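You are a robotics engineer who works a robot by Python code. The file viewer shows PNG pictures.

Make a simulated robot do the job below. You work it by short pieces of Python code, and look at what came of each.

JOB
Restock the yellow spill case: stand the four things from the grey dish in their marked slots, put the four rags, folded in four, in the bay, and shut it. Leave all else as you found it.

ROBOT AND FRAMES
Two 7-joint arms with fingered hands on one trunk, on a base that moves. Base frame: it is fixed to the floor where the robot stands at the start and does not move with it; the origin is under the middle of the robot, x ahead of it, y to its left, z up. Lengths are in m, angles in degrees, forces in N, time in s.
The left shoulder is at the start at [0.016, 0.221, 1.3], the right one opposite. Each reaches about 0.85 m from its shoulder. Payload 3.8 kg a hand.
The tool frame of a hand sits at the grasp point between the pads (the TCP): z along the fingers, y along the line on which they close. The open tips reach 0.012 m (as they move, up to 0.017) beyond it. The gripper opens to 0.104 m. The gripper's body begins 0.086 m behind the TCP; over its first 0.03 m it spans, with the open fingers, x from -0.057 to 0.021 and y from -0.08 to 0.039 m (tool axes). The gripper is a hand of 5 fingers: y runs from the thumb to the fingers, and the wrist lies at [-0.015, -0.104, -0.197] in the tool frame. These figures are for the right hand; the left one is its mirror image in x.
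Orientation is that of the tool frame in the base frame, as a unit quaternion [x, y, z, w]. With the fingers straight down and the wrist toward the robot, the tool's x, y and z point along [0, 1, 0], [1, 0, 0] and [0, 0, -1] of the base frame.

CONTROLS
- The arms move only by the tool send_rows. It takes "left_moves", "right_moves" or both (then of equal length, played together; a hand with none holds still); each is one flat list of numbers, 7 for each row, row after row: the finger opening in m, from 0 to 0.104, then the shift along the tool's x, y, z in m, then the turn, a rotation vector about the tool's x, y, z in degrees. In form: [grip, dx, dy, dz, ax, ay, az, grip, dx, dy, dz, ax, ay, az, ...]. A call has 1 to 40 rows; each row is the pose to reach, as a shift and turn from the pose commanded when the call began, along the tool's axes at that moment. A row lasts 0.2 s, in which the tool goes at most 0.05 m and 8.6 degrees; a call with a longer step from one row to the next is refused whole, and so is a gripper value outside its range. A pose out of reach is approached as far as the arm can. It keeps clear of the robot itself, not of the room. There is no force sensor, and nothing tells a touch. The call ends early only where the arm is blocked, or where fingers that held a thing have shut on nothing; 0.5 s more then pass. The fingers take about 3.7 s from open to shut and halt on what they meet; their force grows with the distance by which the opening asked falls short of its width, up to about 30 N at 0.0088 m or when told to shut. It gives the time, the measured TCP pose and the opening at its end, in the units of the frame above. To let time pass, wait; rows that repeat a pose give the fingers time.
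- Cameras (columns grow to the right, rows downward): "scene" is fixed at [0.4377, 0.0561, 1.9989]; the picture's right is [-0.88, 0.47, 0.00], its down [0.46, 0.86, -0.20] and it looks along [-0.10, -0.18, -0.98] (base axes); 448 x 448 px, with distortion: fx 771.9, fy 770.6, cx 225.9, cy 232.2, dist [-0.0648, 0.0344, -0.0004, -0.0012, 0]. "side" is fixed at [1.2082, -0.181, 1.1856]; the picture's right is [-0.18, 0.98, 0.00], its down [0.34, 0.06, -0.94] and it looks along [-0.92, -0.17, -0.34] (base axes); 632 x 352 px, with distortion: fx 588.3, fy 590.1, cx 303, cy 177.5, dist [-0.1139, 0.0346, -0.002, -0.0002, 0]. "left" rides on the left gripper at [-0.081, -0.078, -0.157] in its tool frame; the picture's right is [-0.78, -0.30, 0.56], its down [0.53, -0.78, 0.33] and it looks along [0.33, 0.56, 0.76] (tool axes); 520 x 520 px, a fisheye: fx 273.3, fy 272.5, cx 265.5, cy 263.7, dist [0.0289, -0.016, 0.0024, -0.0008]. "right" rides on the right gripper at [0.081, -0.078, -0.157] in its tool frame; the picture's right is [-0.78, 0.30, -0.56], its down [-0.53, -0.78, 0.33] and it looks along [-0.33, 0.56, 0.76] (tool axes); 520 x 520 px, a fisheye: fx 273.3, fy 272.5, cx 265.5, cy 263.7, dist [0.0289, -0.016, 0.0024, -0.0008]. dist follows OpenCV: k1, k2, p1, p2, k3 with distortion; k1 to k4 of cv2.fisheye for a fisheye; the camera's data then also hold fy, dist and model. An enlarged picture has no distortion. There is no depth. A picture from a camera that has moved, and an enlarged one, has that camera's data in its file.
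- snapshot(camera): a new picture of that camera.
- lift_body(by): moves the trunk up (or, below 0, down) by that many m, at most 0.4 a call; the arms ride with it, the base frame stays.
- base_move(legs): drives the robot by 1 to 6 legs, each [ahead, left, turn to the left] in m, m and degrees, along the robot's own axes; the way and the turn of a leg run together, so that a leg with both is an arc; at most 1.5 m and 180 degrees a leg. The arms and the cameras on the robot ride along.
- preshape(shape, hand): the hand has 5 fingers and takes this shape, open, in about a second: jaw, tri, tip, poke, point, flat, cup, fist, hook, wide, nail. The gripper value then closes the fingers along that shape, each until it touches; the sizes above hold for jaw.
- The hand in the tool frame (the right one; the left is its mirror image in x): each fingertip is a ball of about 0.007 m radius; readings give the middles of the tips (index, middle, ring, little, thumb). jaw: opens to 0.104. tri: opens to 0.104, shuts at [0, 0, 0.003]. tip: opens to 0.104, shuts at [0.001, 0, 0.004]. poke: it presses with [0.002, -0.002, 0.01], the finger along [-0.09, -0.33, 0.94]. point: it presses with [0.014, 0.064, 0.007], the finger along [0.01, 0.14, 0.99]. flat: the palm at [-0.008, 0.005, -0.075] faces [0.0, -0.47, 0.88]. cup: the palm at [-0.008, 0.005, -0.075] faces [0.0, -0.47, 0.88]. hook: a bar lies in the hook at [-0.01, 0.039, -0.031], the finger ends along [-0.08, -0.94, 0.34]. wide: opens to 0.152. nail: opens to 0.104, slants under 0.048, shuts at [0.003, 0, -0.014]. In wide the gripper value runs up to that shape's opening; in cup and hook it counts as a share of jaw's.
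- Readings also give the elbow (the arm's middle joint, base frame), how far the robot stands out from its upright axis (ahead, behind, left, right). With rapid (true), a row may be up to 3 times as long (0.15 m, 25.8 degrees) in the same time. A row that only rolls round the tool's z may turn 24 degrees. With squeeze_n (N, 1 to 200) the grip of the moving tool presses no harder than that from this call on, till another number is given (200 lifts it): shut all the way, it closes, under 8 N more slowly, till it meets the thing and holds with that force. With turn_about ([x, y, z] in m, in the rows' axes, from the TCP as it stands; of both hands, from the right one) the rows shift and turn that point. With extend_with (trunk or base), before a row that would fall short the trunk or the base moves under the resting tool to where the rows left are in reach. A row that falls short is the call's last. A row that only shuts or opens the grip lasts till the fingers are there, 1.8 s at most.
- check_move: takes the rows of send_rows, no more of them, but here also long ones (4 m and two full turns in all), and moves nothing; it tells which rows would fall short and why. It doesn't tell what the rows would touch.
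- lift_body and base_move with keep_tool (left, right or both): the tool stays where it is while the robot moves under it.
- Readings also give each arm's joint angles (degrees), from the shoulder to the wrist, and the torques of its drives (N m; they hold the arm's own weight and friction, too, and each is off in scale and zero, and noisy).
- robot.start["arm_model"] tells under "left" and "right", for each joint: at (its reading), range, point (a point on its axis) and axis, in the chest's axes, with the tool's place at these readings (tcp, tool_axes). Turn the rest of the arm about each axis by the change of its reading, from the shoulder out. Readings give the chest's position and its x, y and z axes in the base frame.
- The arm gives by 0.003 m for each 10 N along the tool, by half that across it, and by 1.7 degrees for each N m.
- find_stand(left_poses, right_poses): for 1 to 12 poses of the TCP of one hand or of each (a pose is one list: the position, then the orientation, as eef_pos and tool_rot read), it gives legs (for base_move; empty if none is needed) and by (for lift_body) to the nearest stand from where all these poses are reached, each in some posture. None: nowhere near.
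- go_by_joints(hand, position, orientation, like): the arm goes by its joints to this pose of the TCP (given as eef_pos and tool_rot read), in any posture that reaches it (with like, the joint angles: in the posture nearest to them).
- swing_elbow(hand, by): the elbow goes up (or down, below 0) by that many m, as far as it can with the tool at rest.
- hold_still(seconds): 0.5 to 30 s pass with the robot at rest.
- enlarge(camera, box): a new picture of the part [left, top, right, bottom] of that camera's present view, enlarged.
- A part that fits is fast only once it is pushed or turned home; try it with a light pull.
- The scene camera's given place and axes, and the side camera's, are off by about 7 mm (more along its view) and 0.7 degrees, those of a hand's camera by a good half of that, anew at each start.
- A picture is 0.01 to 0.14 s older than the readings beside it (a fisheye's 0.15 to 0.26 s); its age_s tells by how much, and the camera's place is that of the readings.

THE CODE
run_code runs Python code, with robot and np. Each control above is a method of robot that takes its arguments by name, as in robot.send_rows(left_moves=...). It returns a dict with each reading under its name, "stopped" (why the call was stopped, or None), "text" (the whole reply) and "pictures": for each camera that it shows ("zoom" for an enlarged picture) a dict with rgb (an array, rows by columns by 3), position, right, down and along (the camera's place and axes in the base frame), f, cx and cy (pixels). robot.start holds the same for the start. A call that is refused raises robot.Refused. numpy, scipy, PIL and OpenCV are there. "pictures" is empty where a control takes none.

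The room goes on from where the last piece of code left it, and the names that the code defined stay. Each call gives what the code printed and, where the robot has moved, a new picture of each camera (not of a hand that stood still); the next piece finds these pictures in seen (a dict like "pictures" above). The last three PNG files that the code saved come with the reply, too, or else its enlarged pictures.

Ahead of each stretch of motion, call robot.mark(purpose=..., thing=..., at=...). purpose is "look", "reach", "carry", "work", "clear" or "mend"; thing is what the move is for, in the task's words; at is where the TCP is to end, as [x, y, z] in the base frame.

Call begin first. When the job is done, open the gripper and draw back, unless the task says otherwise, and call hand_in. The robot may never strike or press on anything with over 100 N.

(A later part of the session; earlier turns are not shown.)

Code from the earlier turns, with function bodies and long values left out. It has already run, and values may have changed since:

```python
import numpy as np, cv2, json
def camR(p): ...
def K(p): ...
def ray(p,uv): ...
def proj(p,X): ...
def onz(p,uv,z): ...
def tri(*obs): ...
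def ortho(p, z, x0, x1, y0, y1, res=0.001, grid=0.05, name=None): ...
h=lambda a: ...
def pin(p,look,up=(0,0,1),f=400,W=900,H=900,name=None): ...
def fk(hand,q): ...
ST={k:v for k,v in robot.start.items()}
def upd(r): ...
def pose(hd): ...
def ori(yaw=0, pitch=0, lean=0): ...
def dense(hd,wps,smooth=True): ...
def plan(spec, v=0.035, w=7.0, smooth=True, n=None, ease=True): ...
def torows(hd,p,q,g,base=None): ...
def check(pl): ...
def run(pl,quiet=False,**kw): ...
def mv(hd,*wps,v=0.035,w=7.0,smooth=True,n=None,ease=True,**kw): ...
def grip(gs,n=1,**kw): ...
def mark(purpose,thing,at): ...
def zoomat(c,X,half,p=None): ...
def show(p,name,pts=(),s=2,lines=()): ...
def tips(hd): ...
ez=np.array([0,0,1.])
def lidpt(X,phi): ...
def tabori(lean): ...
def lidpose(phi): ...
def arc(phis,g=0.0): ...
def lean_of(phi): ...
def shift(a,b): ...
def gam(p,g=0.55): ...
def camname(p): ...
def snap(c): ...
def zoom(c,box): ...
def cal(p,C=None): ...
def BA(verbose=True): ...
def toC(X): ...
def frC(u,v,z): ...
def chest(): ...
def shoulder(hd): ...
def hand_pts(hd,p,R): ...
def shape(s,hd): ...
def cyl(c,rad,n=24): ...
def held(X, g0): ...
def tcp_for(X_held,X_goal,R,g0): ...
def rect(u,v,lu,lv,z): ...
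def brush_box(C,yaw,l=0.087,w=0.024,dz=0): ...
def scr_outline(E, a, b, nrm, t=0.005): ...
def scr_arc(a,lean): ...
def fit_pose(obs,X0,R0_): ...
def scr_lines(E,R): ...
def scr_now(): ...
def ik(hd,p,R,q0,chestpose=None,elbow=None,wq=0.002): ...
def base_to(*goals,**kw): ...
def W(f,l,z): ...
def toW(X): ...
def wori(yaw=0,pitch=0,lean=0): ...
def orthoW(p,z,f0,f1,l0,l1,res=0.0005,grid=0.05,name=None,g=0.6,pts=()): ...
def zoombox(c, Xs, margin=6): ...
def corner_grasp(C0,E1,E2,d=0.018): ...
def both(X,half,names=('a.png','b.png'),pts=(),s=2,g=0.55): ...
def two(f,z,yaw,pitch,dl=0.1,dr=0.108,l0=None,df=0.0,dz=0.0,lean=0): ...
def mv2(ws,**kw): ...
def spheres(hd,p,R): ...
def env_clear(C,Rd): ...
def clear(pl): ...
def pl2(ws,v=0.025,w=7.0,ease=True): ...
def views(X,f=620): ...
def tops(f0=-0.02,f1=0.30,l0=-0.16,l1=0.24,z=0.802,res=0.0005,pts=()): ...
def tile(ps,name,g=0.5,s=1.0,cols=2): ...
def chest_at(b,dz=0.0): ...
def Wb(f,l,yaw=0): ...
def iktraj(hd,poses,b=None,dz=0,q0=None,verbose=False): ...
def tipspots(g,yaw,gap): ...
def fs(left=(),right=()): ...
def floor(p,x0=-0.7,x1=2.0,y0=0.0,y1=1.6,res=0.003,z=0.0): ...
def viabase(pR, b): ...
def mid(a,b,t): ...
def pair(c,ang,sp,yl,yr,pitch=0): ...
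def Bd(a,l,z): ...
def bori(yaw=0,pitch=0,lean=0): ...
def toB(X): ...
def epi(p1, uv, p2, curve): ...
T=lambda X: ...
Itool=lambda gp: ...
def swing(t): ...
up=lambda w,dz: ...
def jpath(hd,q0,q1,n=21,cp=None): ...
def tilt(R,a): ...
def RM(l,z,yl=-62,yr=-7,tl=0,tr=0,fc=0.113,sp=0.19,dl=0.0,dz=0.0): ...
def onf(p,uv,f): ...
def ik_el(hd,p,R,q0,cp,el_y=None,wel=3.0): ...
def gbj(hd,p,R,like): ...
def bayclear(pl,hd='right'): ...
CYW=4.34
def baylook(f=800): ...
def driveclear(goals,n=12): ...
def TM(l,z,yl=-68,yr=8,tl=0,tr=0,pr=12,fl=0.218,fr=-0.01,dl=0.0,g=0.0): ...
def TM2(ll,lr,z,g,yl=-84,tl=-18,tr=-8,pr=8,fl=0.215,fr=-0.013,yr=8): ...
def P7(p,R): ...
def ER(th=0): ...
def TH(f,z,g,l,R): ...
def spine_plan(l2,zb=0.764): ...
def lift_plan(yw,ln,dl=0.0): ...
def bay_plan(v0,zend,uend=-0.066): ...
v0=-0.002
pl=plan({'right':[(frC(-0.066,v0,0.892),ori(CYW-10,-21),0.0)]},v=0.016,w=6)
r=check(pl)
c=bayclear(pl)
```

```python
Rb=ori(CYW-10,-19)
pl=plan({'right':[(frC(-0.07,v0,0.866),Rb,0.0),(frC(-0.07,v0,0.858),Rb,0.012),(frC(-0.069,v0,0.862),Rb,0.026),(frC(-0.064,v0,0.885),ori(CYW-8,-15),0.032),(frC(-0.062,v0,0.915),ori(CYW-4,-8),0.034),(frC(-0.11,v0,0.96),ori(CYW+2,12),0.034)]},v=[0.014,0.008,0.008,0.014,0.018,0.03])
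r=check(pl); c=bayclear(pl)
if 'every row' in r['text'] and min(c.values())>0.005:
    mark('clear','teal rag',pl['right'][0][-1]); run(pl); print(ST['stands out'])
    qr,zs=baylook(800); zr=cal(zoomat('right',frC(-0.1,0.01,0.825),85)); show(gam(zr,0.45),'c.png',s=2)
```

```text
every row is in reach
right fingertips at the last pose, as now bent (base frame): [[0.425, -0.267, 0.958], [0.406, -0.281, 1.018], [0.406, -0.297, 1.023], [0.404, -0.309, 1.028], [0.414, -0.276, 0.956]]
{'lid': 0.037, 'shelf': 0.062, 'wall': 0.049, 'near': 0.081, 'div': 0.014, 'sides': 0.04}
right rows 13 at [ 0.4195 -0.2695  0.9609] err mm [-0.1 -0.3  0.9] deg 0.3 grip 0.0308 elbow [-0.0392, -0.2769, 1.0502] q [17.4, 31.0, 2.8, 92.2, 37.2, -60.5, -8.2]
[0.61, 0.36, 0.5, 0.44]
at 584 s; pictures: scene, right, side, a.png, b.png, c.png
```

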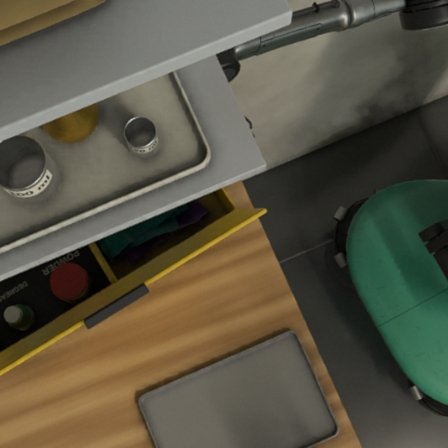

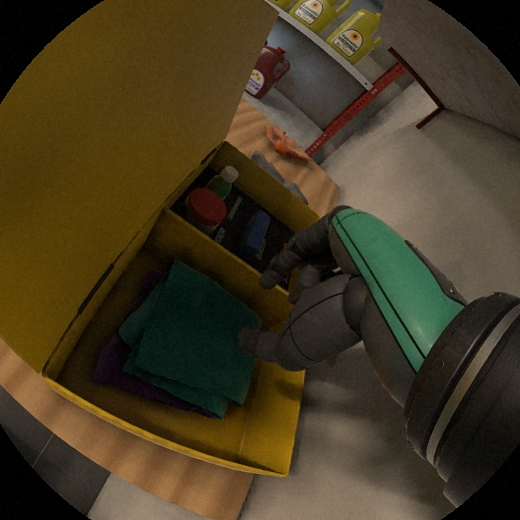

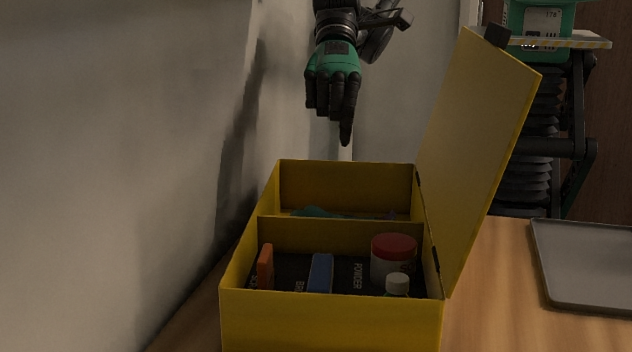

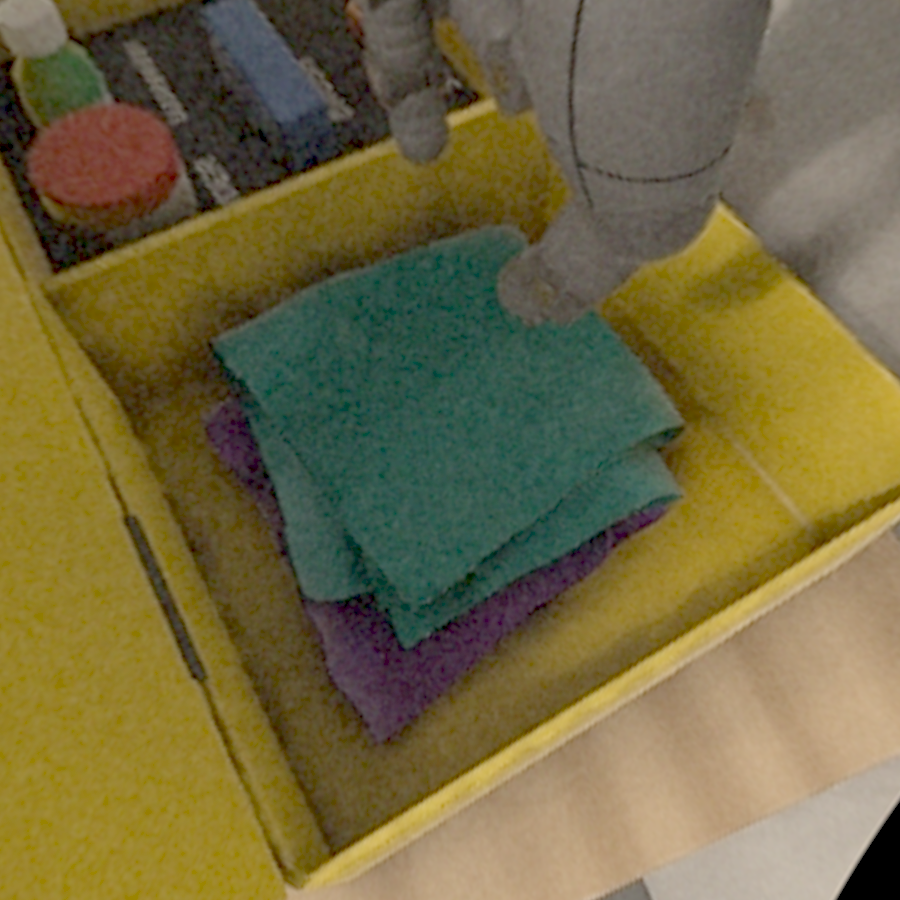

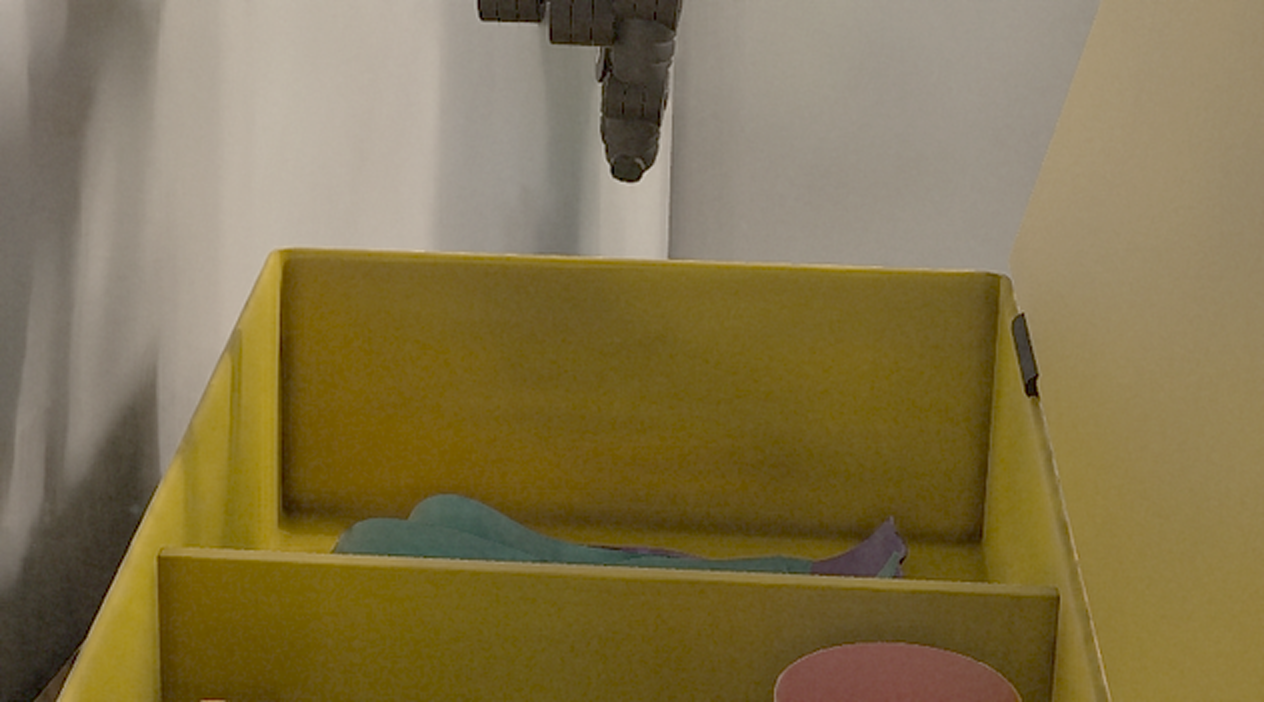

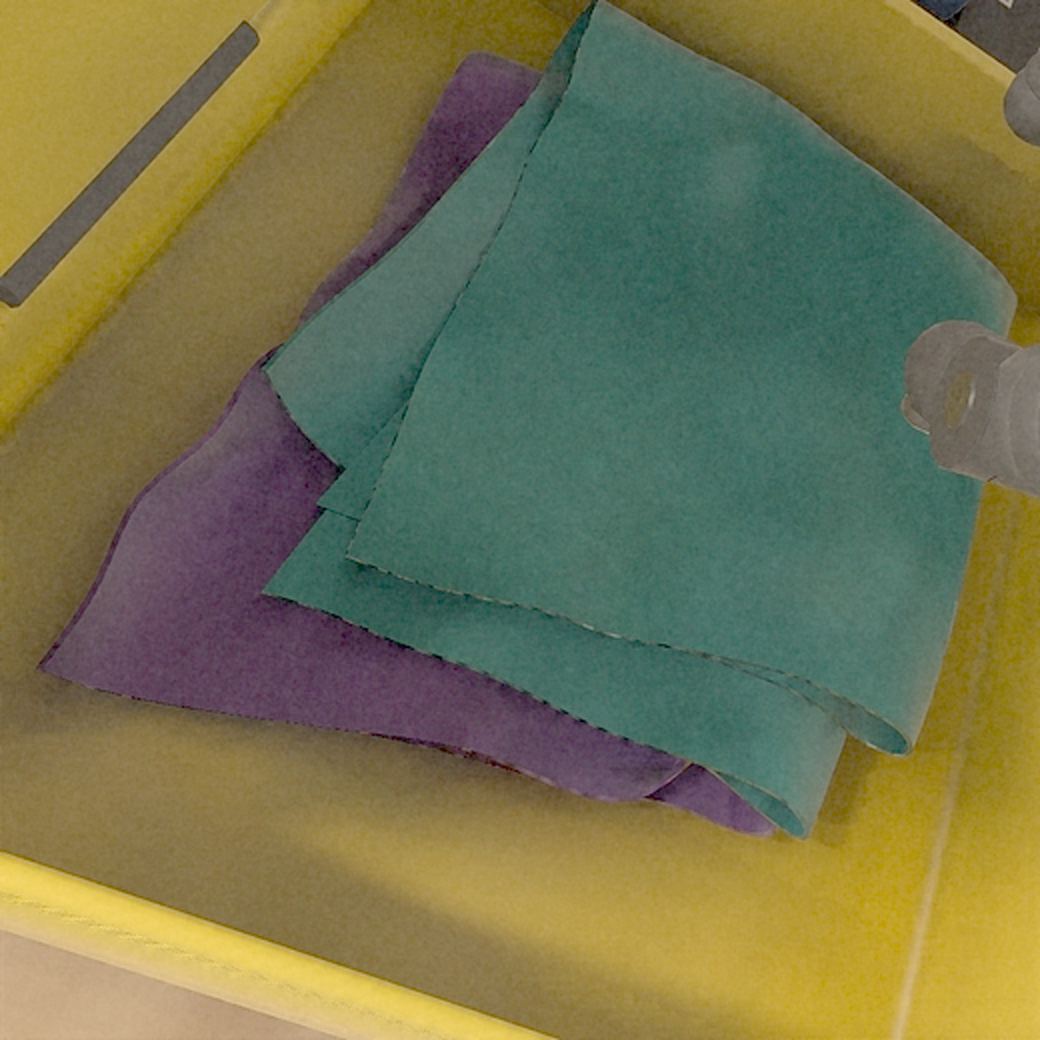

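```python
G0=Wb(-0.40,0.26,0); G1=Wb(-0.29,0.25,8); print(G0,G1)
print(toB(pose('right')[0]),toB(pose('left')[0]))
o=driveclear([(0.33,0.58,-90),G0,G1])
```

```text
(1.1657662949473528, 0.583138087273849, -94.2) (1.1477369484910689, 0.4741658767504348, -86.2)
[ 0.5685 -0.3695  0.9609] [0.4952 0.2128 0.959 ]
{'llid': 0.103, 'lshelf': 0.209, 'lwall': 0.413, 'lcase': 0.191, 'rlid': 0.012, 'rshelf': 0.063, 'rwall': 0.05, 'rcase': 0.057, 'leg': 0.405, 'corner': 0.333}
at 584 s; pictures: none, as the robot has not moved
```

```python
o=driveclear([(0.33,0.58,-90),G0])
if min(o.values())>0.03:
    mark('reach','grey rag',W(0.17,-0.11,0.96)); r=base_to((0.33,0.58,-90),G0); print(r['stopped'],ST['stands out'])
    print(toW(pose('left')[0]),toW(pose('right')[0]))
    Gl=cal(zoomat('left',W(0.5,0.03,0.81),38)); Gr=cal(zoomat('right',W(0.5,0.03,0.81),50)); show(gam(Gl,0.45),'a.png',s=2); show(gam(Gr,0.45),'b.png',s=2)
    print(toW(Gl['position']),toW(Gr['position']))
```

```text
{'llid': 0.103, 'lshelf': 0.229, 'lwall': 0.441, 'lcase': 0.191, 'rlid': 0.064, 'rshelf': 0.063, 'rwall': 0.05, 'rcase': 0.057, 'leg': 0.405, 'corner': 0.333}
base [1.1544, 0.5824, -94.1] R [0.7502, 0.0382, 0.9603] L [1.336, 0.0726, 0.9595]
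None [0.61, 0.34, 0.5, 0.44]
[0.0967 0.4672 0.9595] [ 0.1739 -0.1145  0.9603]
[-0.0212  0.4955  1.1173] [ 0.0527 -0.0488  1.0981]
at 593 s; pictures: scene, right, left, side, a.png, b.png
```

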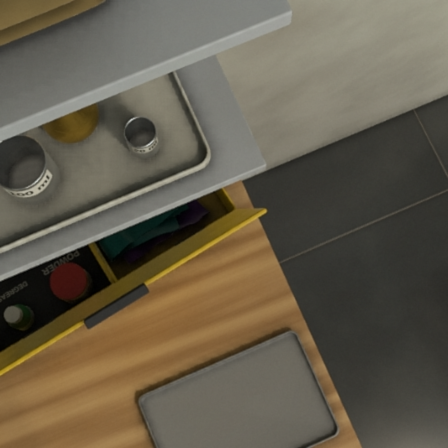

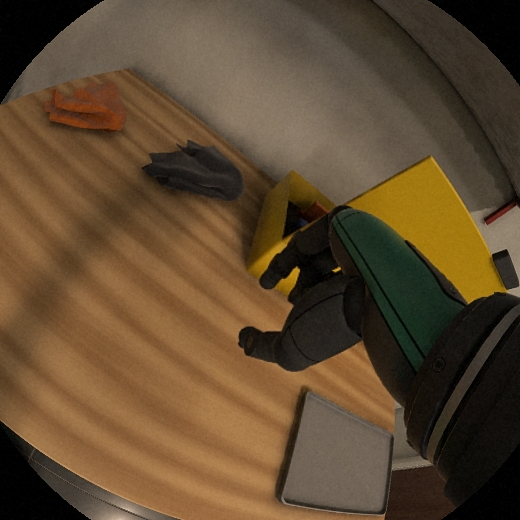

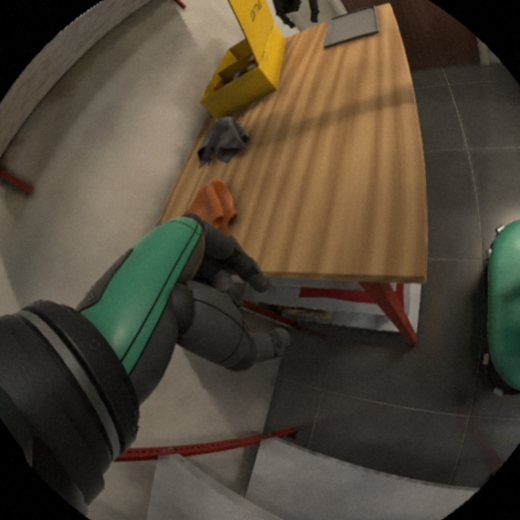

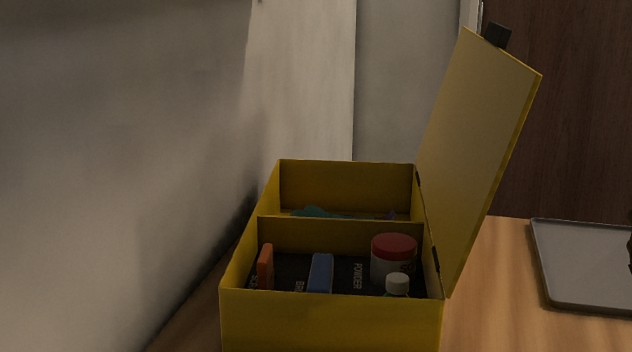

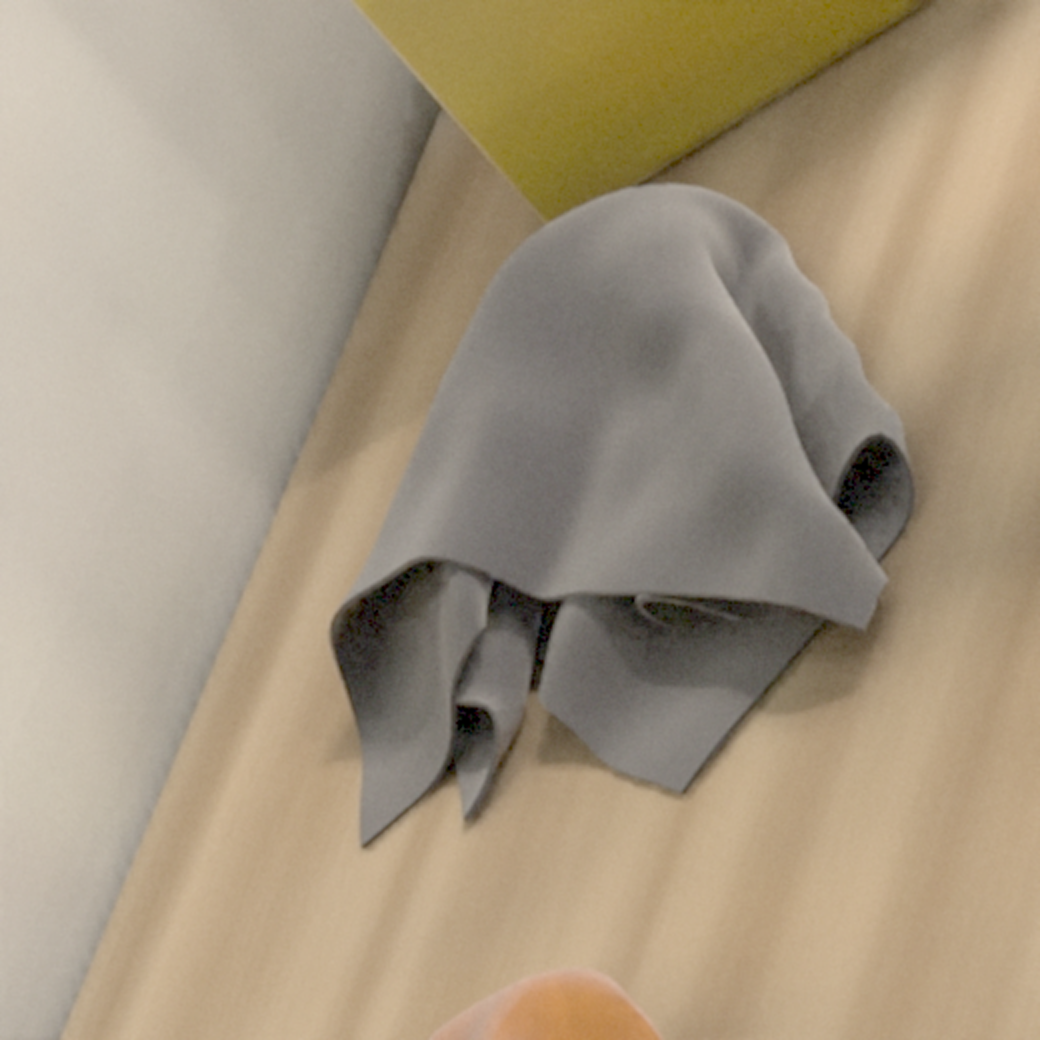

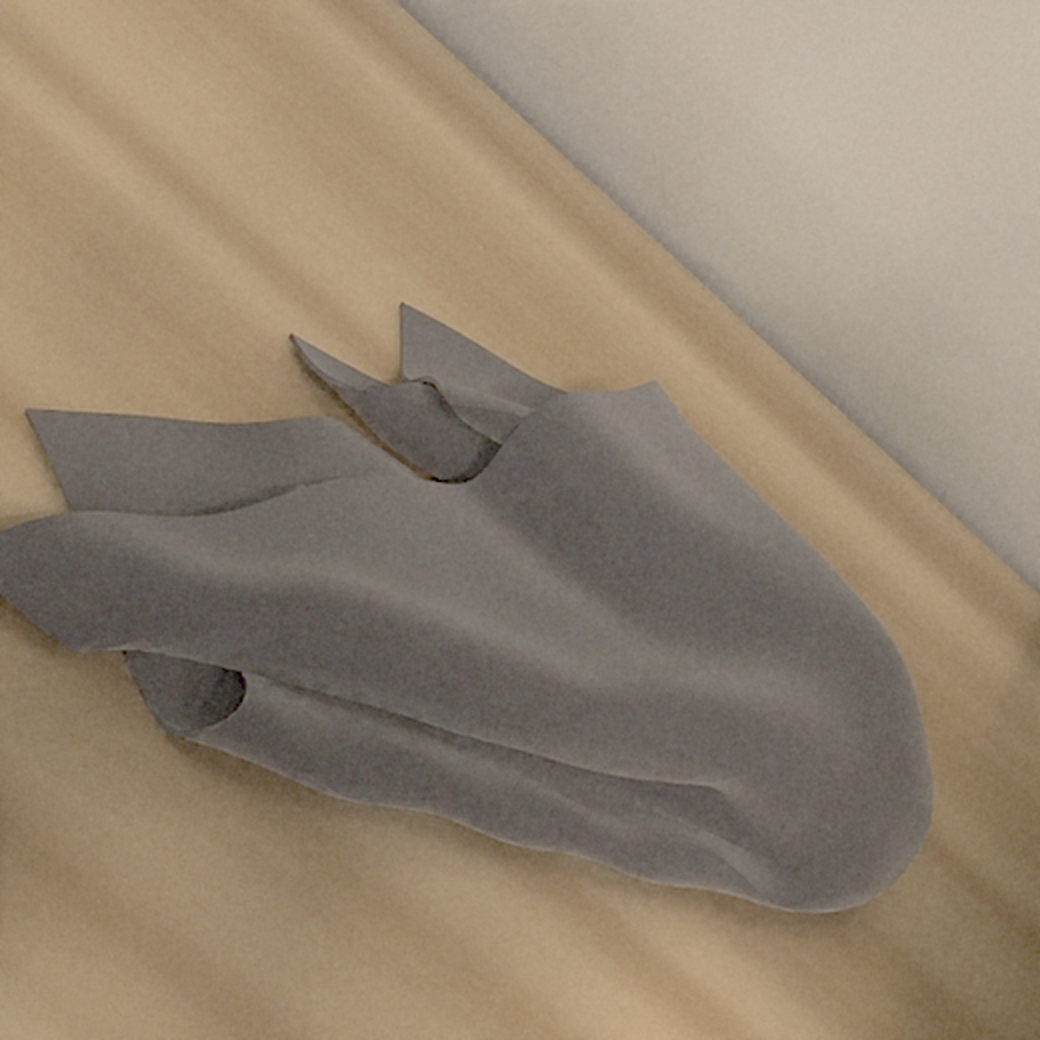

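```python
Gr2=cal(zoomat('right',W(0.42,0.07,0.815),36)); show(gam(Gr2,0.45),'b.png',s=2)
Gl2=cal(zoomat('left',W(0.43,0.07,0.815),20)); show(gam(Gl2,0.45),'a.png',s=2)
for n,a,b in [('A far',(363,847),(402,303)),('D',(468,818),(292,335)),('C',(683,793),(27,409)),('far fold',(333,630),(655,381)),('B fold',(887,580),(75,650)),('tube',(882,435),(243,690))]:
    X,res=tri((Gl,h(a)),(Gr,h(b))); print(n,toW(X),res)
orthoW(Gl,0.81,0.34,0.64,-0.11,0.16,res=0.0004,grid=0.02,name='c.png')
```

```text
A far [0.5483 0.0955 0.8041] [0.0006 0.0006]
D [0.5062 0.0997 0.8057] [0.0005 0.0005]
C [0.4325 0.1113 0.8033] [0.0007 0.0007]
far fold [0.5614 0.0437 0.8248] [0.0005 0.0005]
B fold [0.3865 0.0703 0.8047] [0.0009 0.0009]
tube [0.3878 0.0435 0.8186] [0.0007 0.0007]
at 593 s; pictures: b.png, a.png, c.png
```

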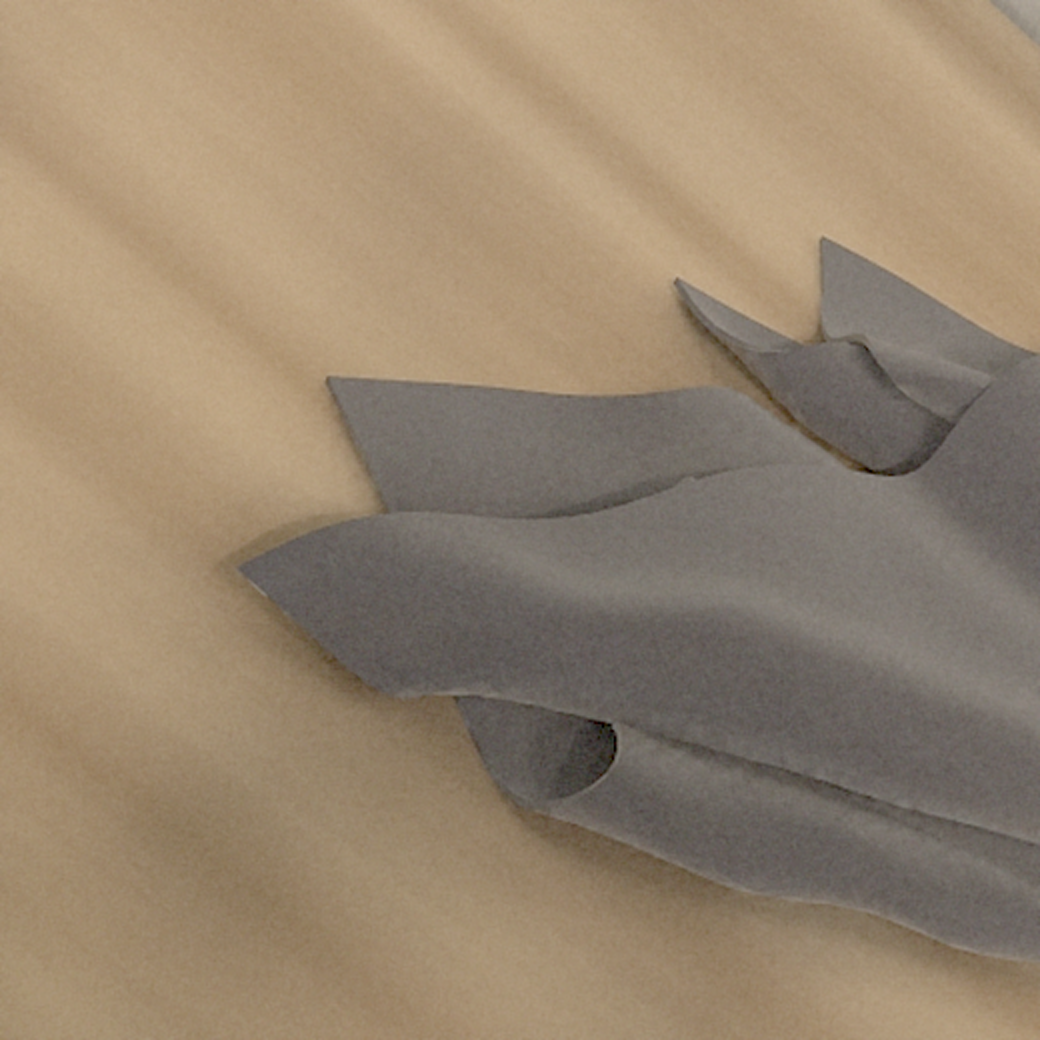

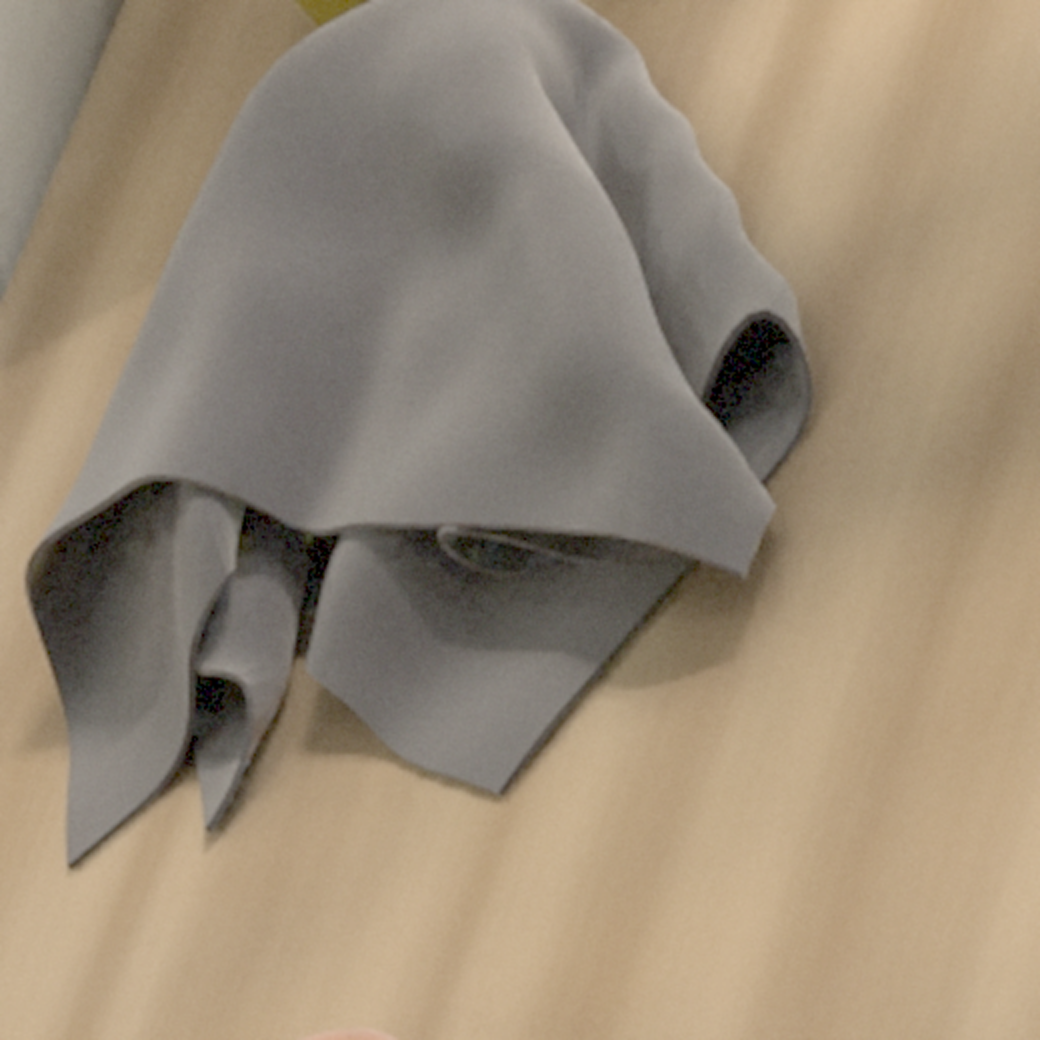

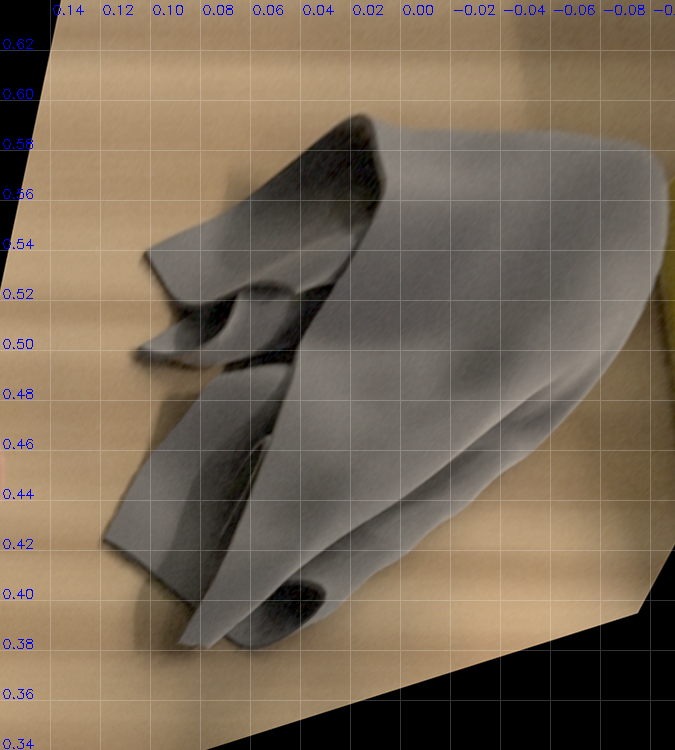

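```python
X,res=tri((Gl2,h((745,575))),(Gr2,h((238,568)))); print('B',toW(X),res)
for a in [(700,562),(640,542),(580,531),(500,526)]:
    X,res=epi(Gl2,a,Gr2,[(238,568),(310,533),(385,513),(470,515),(550,518),(640,497),(700,476),(800,463)]); print('BA',toW(X),res)
sl=cal(snap('left')); print('leg foot',toW(onz(sl,(414,344),0.0)))
for z in (0.0,0.15,0.25): print(z,'base front',[toW(onz(sl,uv,z))[:2] for uv in [(487,300),(490,255),(500,228),(490,360)]])
zl=cal(zoom('left',[330,200,520,390])); show(gam(zl,0.6),'a.png',s=2)
print(toW(np.r_[ST['robot x, y, heading'][:2],0]))
```

```text
B [0.3803 0.0911 0.8107] [0.0008 0.0008]
BA [0.3885 0.0887 0.8142] [0.0001 0.0001]
BA [0.4003 0.0838 0.8174] [0. 0.]
BA [0.4166 0.0757 0.8171] [0. 0.]
BA [0.4359 0.0693 0.8183] [0.0001 0.0001]
leg foot [0.0896 0.3718 0.    ]
0.0 base front [array([-0.192 ,  0.1833]), array([-0.2097, -0.0037]), array([-0.2676, -0.1272]), array([-0.2204,  0.4095])]
0.15 base front [array([-0.1691,  0.2252]), array([-0.1844,  0.0633]), array([-0.2345, -0.0436]), array([-0.1937,  0.4211])]
0.25 base front [array([-0.1538,  0.2532]), array([-0.1676,  0.108 ]), array([-0.2125,  0.0122]), array([-0.1759,  0.4288])]
[-0.3984  0.2487  0.    ]
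at 593 s; pictures: a.png
```

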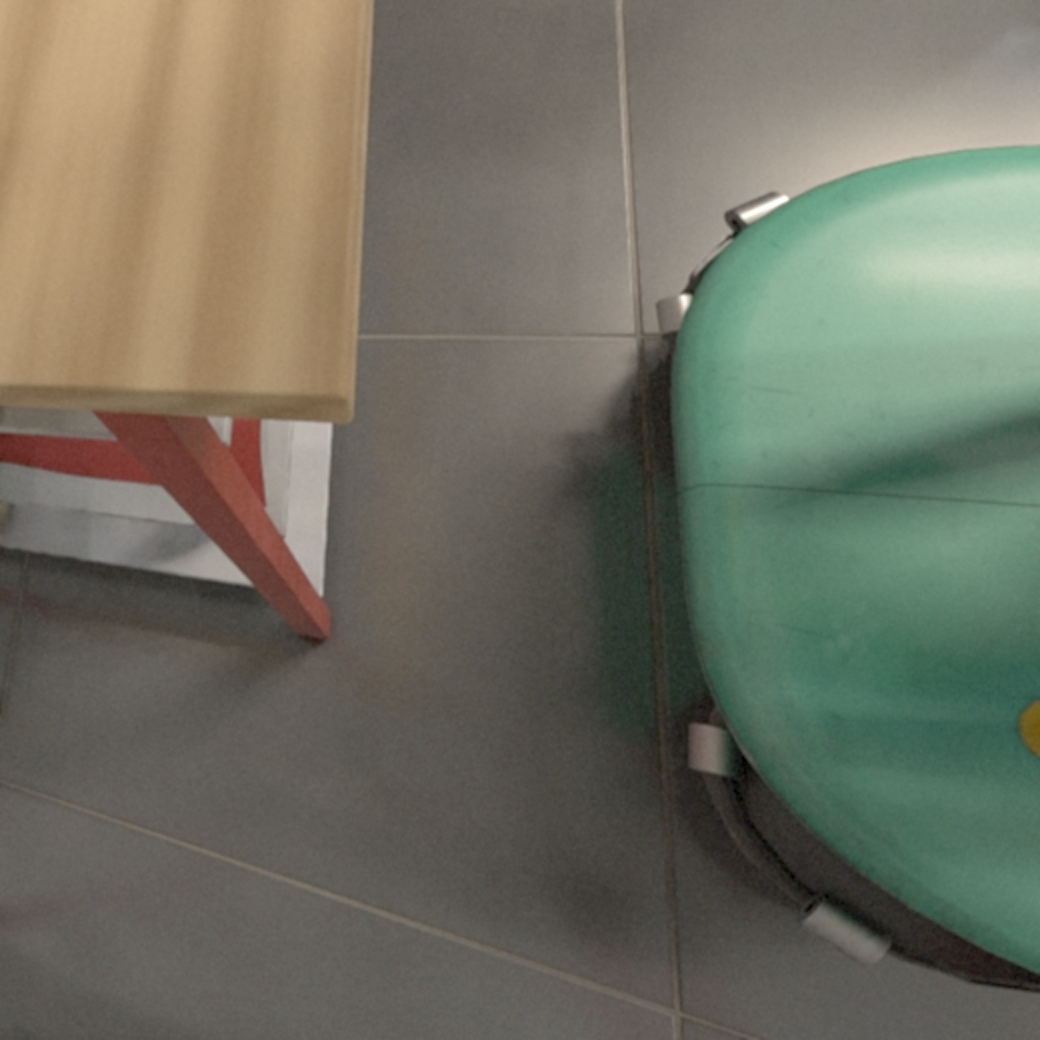

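```python
G1=Wb(-0.26,0.25,12)
hov=(W(0.383,0.068,0.88),wori(38,0,6),0.028)
pl=plan({'right':[viabase(hov,G1)]},v=0.035,w=8); r=check(pl); c=clear(pl); print(toW(pl['right'][0][-1]))
out,e,m=iktraj('right',[hov[:2],(W(0.398,0.08,0.8135),wori(38,0,6))],b=G1); print([o[0] for o in out],e)
if 'every row' in r['text'] and min(c.values())>0.03:
    mark('reach','grey rag',hov[0]); run(pl)
    o=driveclear([G1])
    if min(o.values())>0.03:
        r=base_to(G1); print(r['stopped'],toW(pose('right')[0]),toW(pose('left')[0]))
        z3=cal(zoomat('right',W(0.41,0.08,0.81),55)); show(gam(z3,0.45),'a.png',s=2)
        z4=cal(zoomat('left',W(0.41,0.08,0.82),25)); show(gam(z4,0.45),'b.png',s=2)
```

```text
every row is in reach
right fingertips at the last pose, as now bent (base frame): [[0.811, -0.006, 0.876], [0.797, 0.017, 0.928], [0.781, 0.015, 0.938], [0.771, 0.012, 0.946], [0.792, 0.038, 0.878]]
clear {'lid': 0.075, 'shelf': 0.251, 'wall': 0.398, 'case': 0.115, 'hands': 0.404}
[ 0.1932 -0.062   0.88  ]
[array([ 29.5,  26.1, -10.1,  72.2,  39.6, -61.8, -29.3]), array([ 33.9,  20.8, -12.2,  55. ,  39.9, -50.9, -36.6])] 0.0
right rows 4 at [0.8018 0.0155 0.8804] err mm [0.6 0.4 0.4] deg 0.4 grip 0.0275 elbow [0.7929, 0.4419, 1.066] q [29.9, 27.7, -12.6, 72.3, 40.9, -61.2, -27.6]
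{'llid': 0.588, 'lshelf': 0.208, 'lwall': 0.406, 'lcase': 0.613, 'rlid': 0.058, 'rshelf': 0.125, 'rwall': 0.206, 'rcase': 0.092, 'leg': 0.859, 'corner': 0.86}
base [1.1482, 0.4462, -82.2] R [0.9173, -0.1821, 0.8811] L [1.4288, -0.0158, 0.9603]
None [0.3814 0.0682 0.8811] [0.1781 0.5662 0.9603]
at 596 s; pictures: scene, right, left, side, a.png, b.png
```

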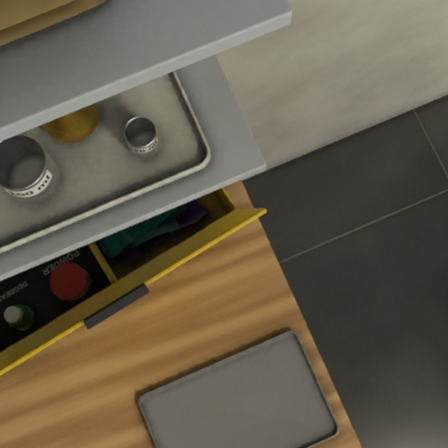

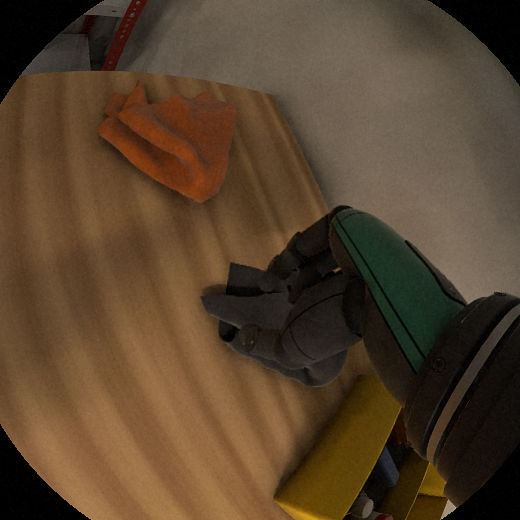

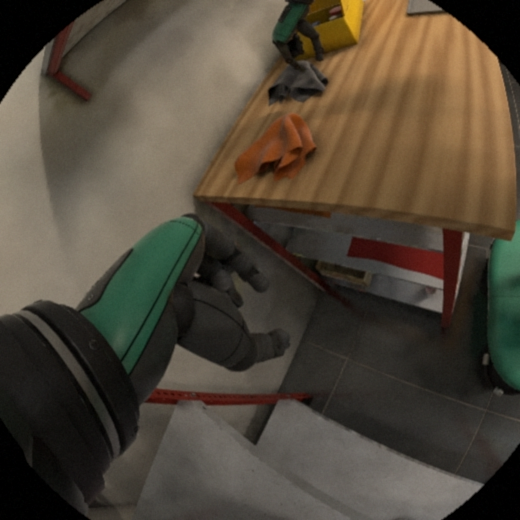

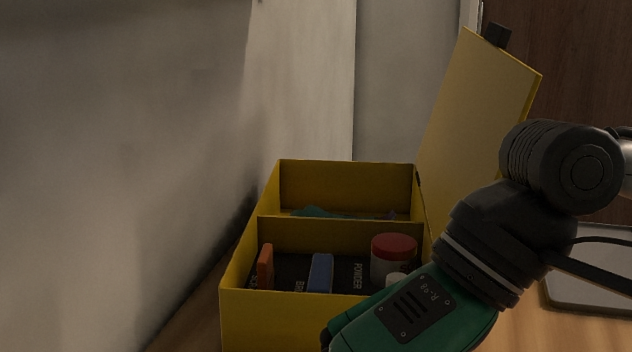

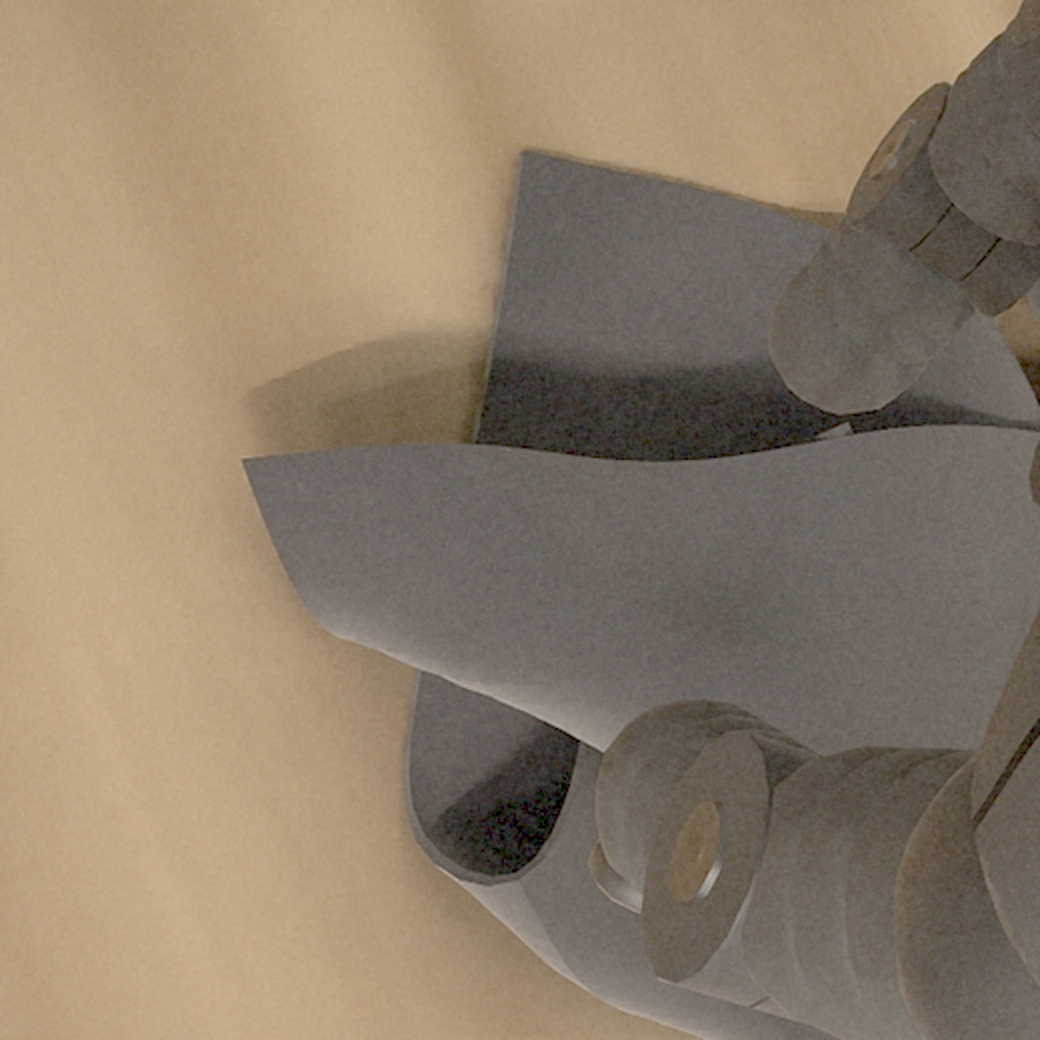

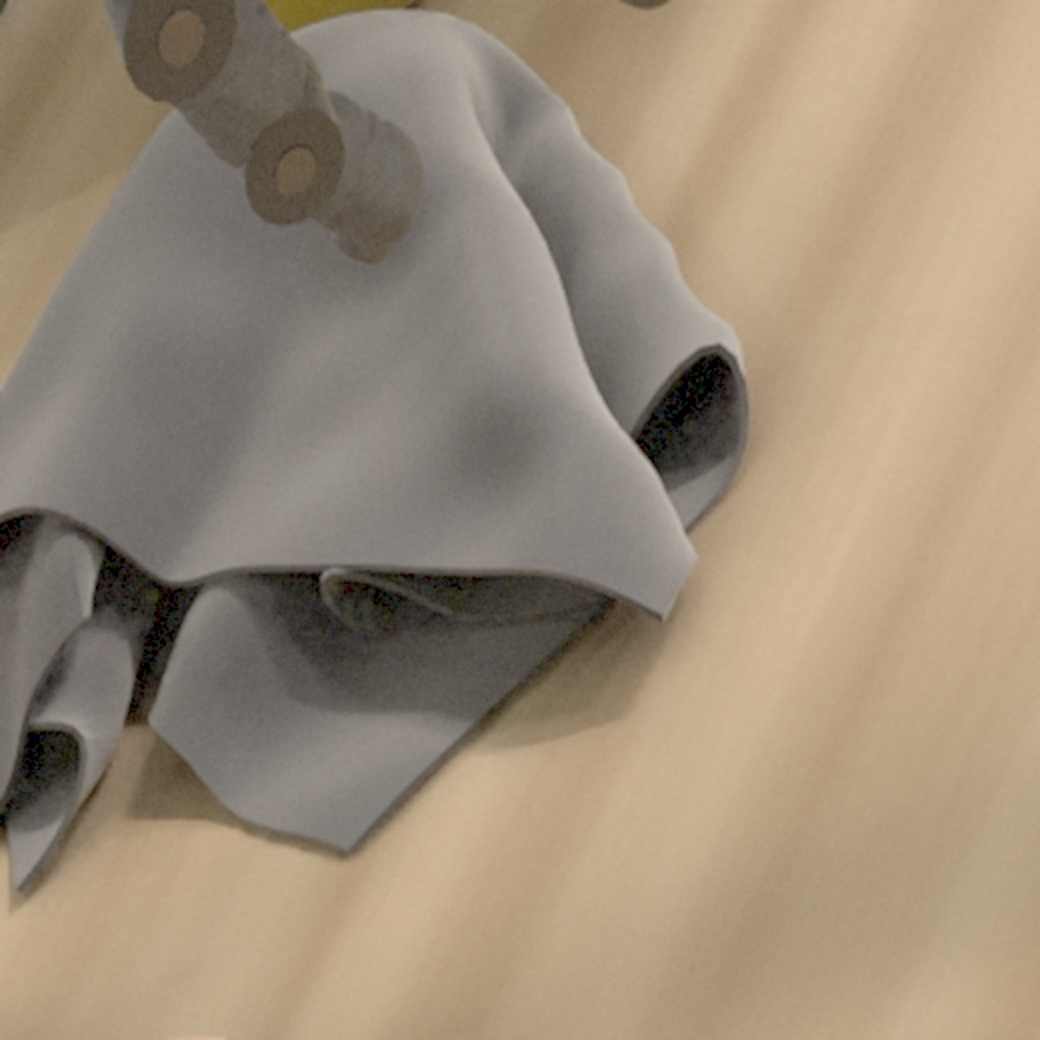

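```python
for n,a,b in [('B',(665,617),(243,460)),('BC bend',(697,560),(320,622)),('C',(347,853),(525,151))]:
    X,res=tri((z4,h(a)),(z3,h(b))); print(n,toW(X),res)
for a in [(625,597),(580,580),(530,573),(460,570)]:
    X,res=epi(z4,a,z3,[(243,460),(320,450),(420,443),(520,450),(620,461),(720,458),(800,442)]); print('BA',toW(X),res)
print('C near edge',[toW(onz(z3,h(a),0.803))[:2] for a in [(525,151),(500,290),(476,440),(420,672)]])
print('B fold',[toW(onz(z3,h(a),0.81))[:2] for a in [(320,622),(380,650),(450,680),(520,710)]])
orthoW(z3,0.812,0.36,0.45,0.03,0.13,res=0.00012,grid=0.01,name='a.png',g=0.45)
```

```text
B [0.3781 0.0917 0.8126] [0.0017 0.0017]
BC bend [0.3817 0.0735 0.8079] [0.0017 0.0017]
C [0.4312 0.1119 0.8046] [0.0019 0.0019]
BA [0.3871 0.0879 0.8155] [0. 0.]
BA [0.3952 0.0845 0.818 ] [0. 0.]
BA [0.406  0.0795 0.8184] [0. 0.]
BA [0.4219 0.0727 0.8183] [0. 0.]
C near edge [array([0.4301, 0.1116]), array([0.4193, 0.0975]), array([0.4086, 0.0831]), array([0.3911, 0.0632])]
B fold [array([0.3787, 0.0733]), array([0.3837, 0.068 ]), array([0.3899, 0.062 ]), array([0.3963, 0.0557])]
at 596 s; pictures: a.png
```

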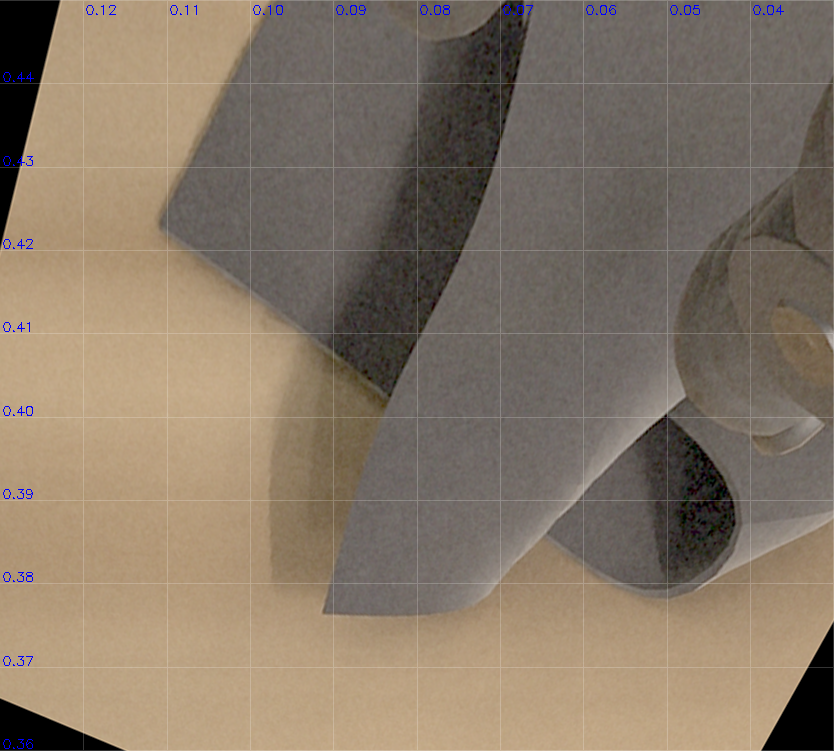

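```python
gB=W(0.3995,0.0795,0.8148); gap=0.016; RB=wori(58,0,10)
pl=plan({'right':[(gB+ez*0.028,RB,gap),(gB,RB,gap)]},v=[0.02,0.01])
r=check(pl); c=clear(pl)
if 'every row' in r['text'] and min(c.values())>0.03:
    mark('reach','grey rag',gB); run(pl); print([toW(t) for t in tips('right')])
    zr=cal(zoomat('right',gB,35)); show(gam(zr,0.45),'a.png',s=2)
    zl=cal(zoomat('left',gB,20)); show(gam(zl,0.45),'b.png',s=2)
```

```text
every row is in reach
right fingertips at the last pose, as now bent (base frame): [[0.945, -0.214, 0.81], [0.925, -0.201, 0.863], [0.913, -0.21, 0.873], [0.906, -0.218, 0.882], [0.909, -0.19, 0.811]]
clear {'lid': 0.074, 'shelf': 0.128, 'wall': 0.193, 'case': 0.12, 'hands': 0.406}
right rows 7 at [ 0.9274 -0.2023  0.8149] err mm [ 0.2 -1.3  0.1] deg 0.3 grip 0.0151 elbow [0.8508, 0.197, 1.0832] q [39.1, 22.8, -16.0, 46.8, 55.5, -53.5, -64.9]
[array([0.408 , 0.092 , 0.8107]), array([0.3992, 0.0761, 0.8629]), array([0.4092, 0.0656, 0.8732]), array([0.4167, 0.0602, 0.8818]), array([0.3931, 0.066 , 0.8118])]
at 598 s; pictures: scene, right, side, a.png, b.png
```

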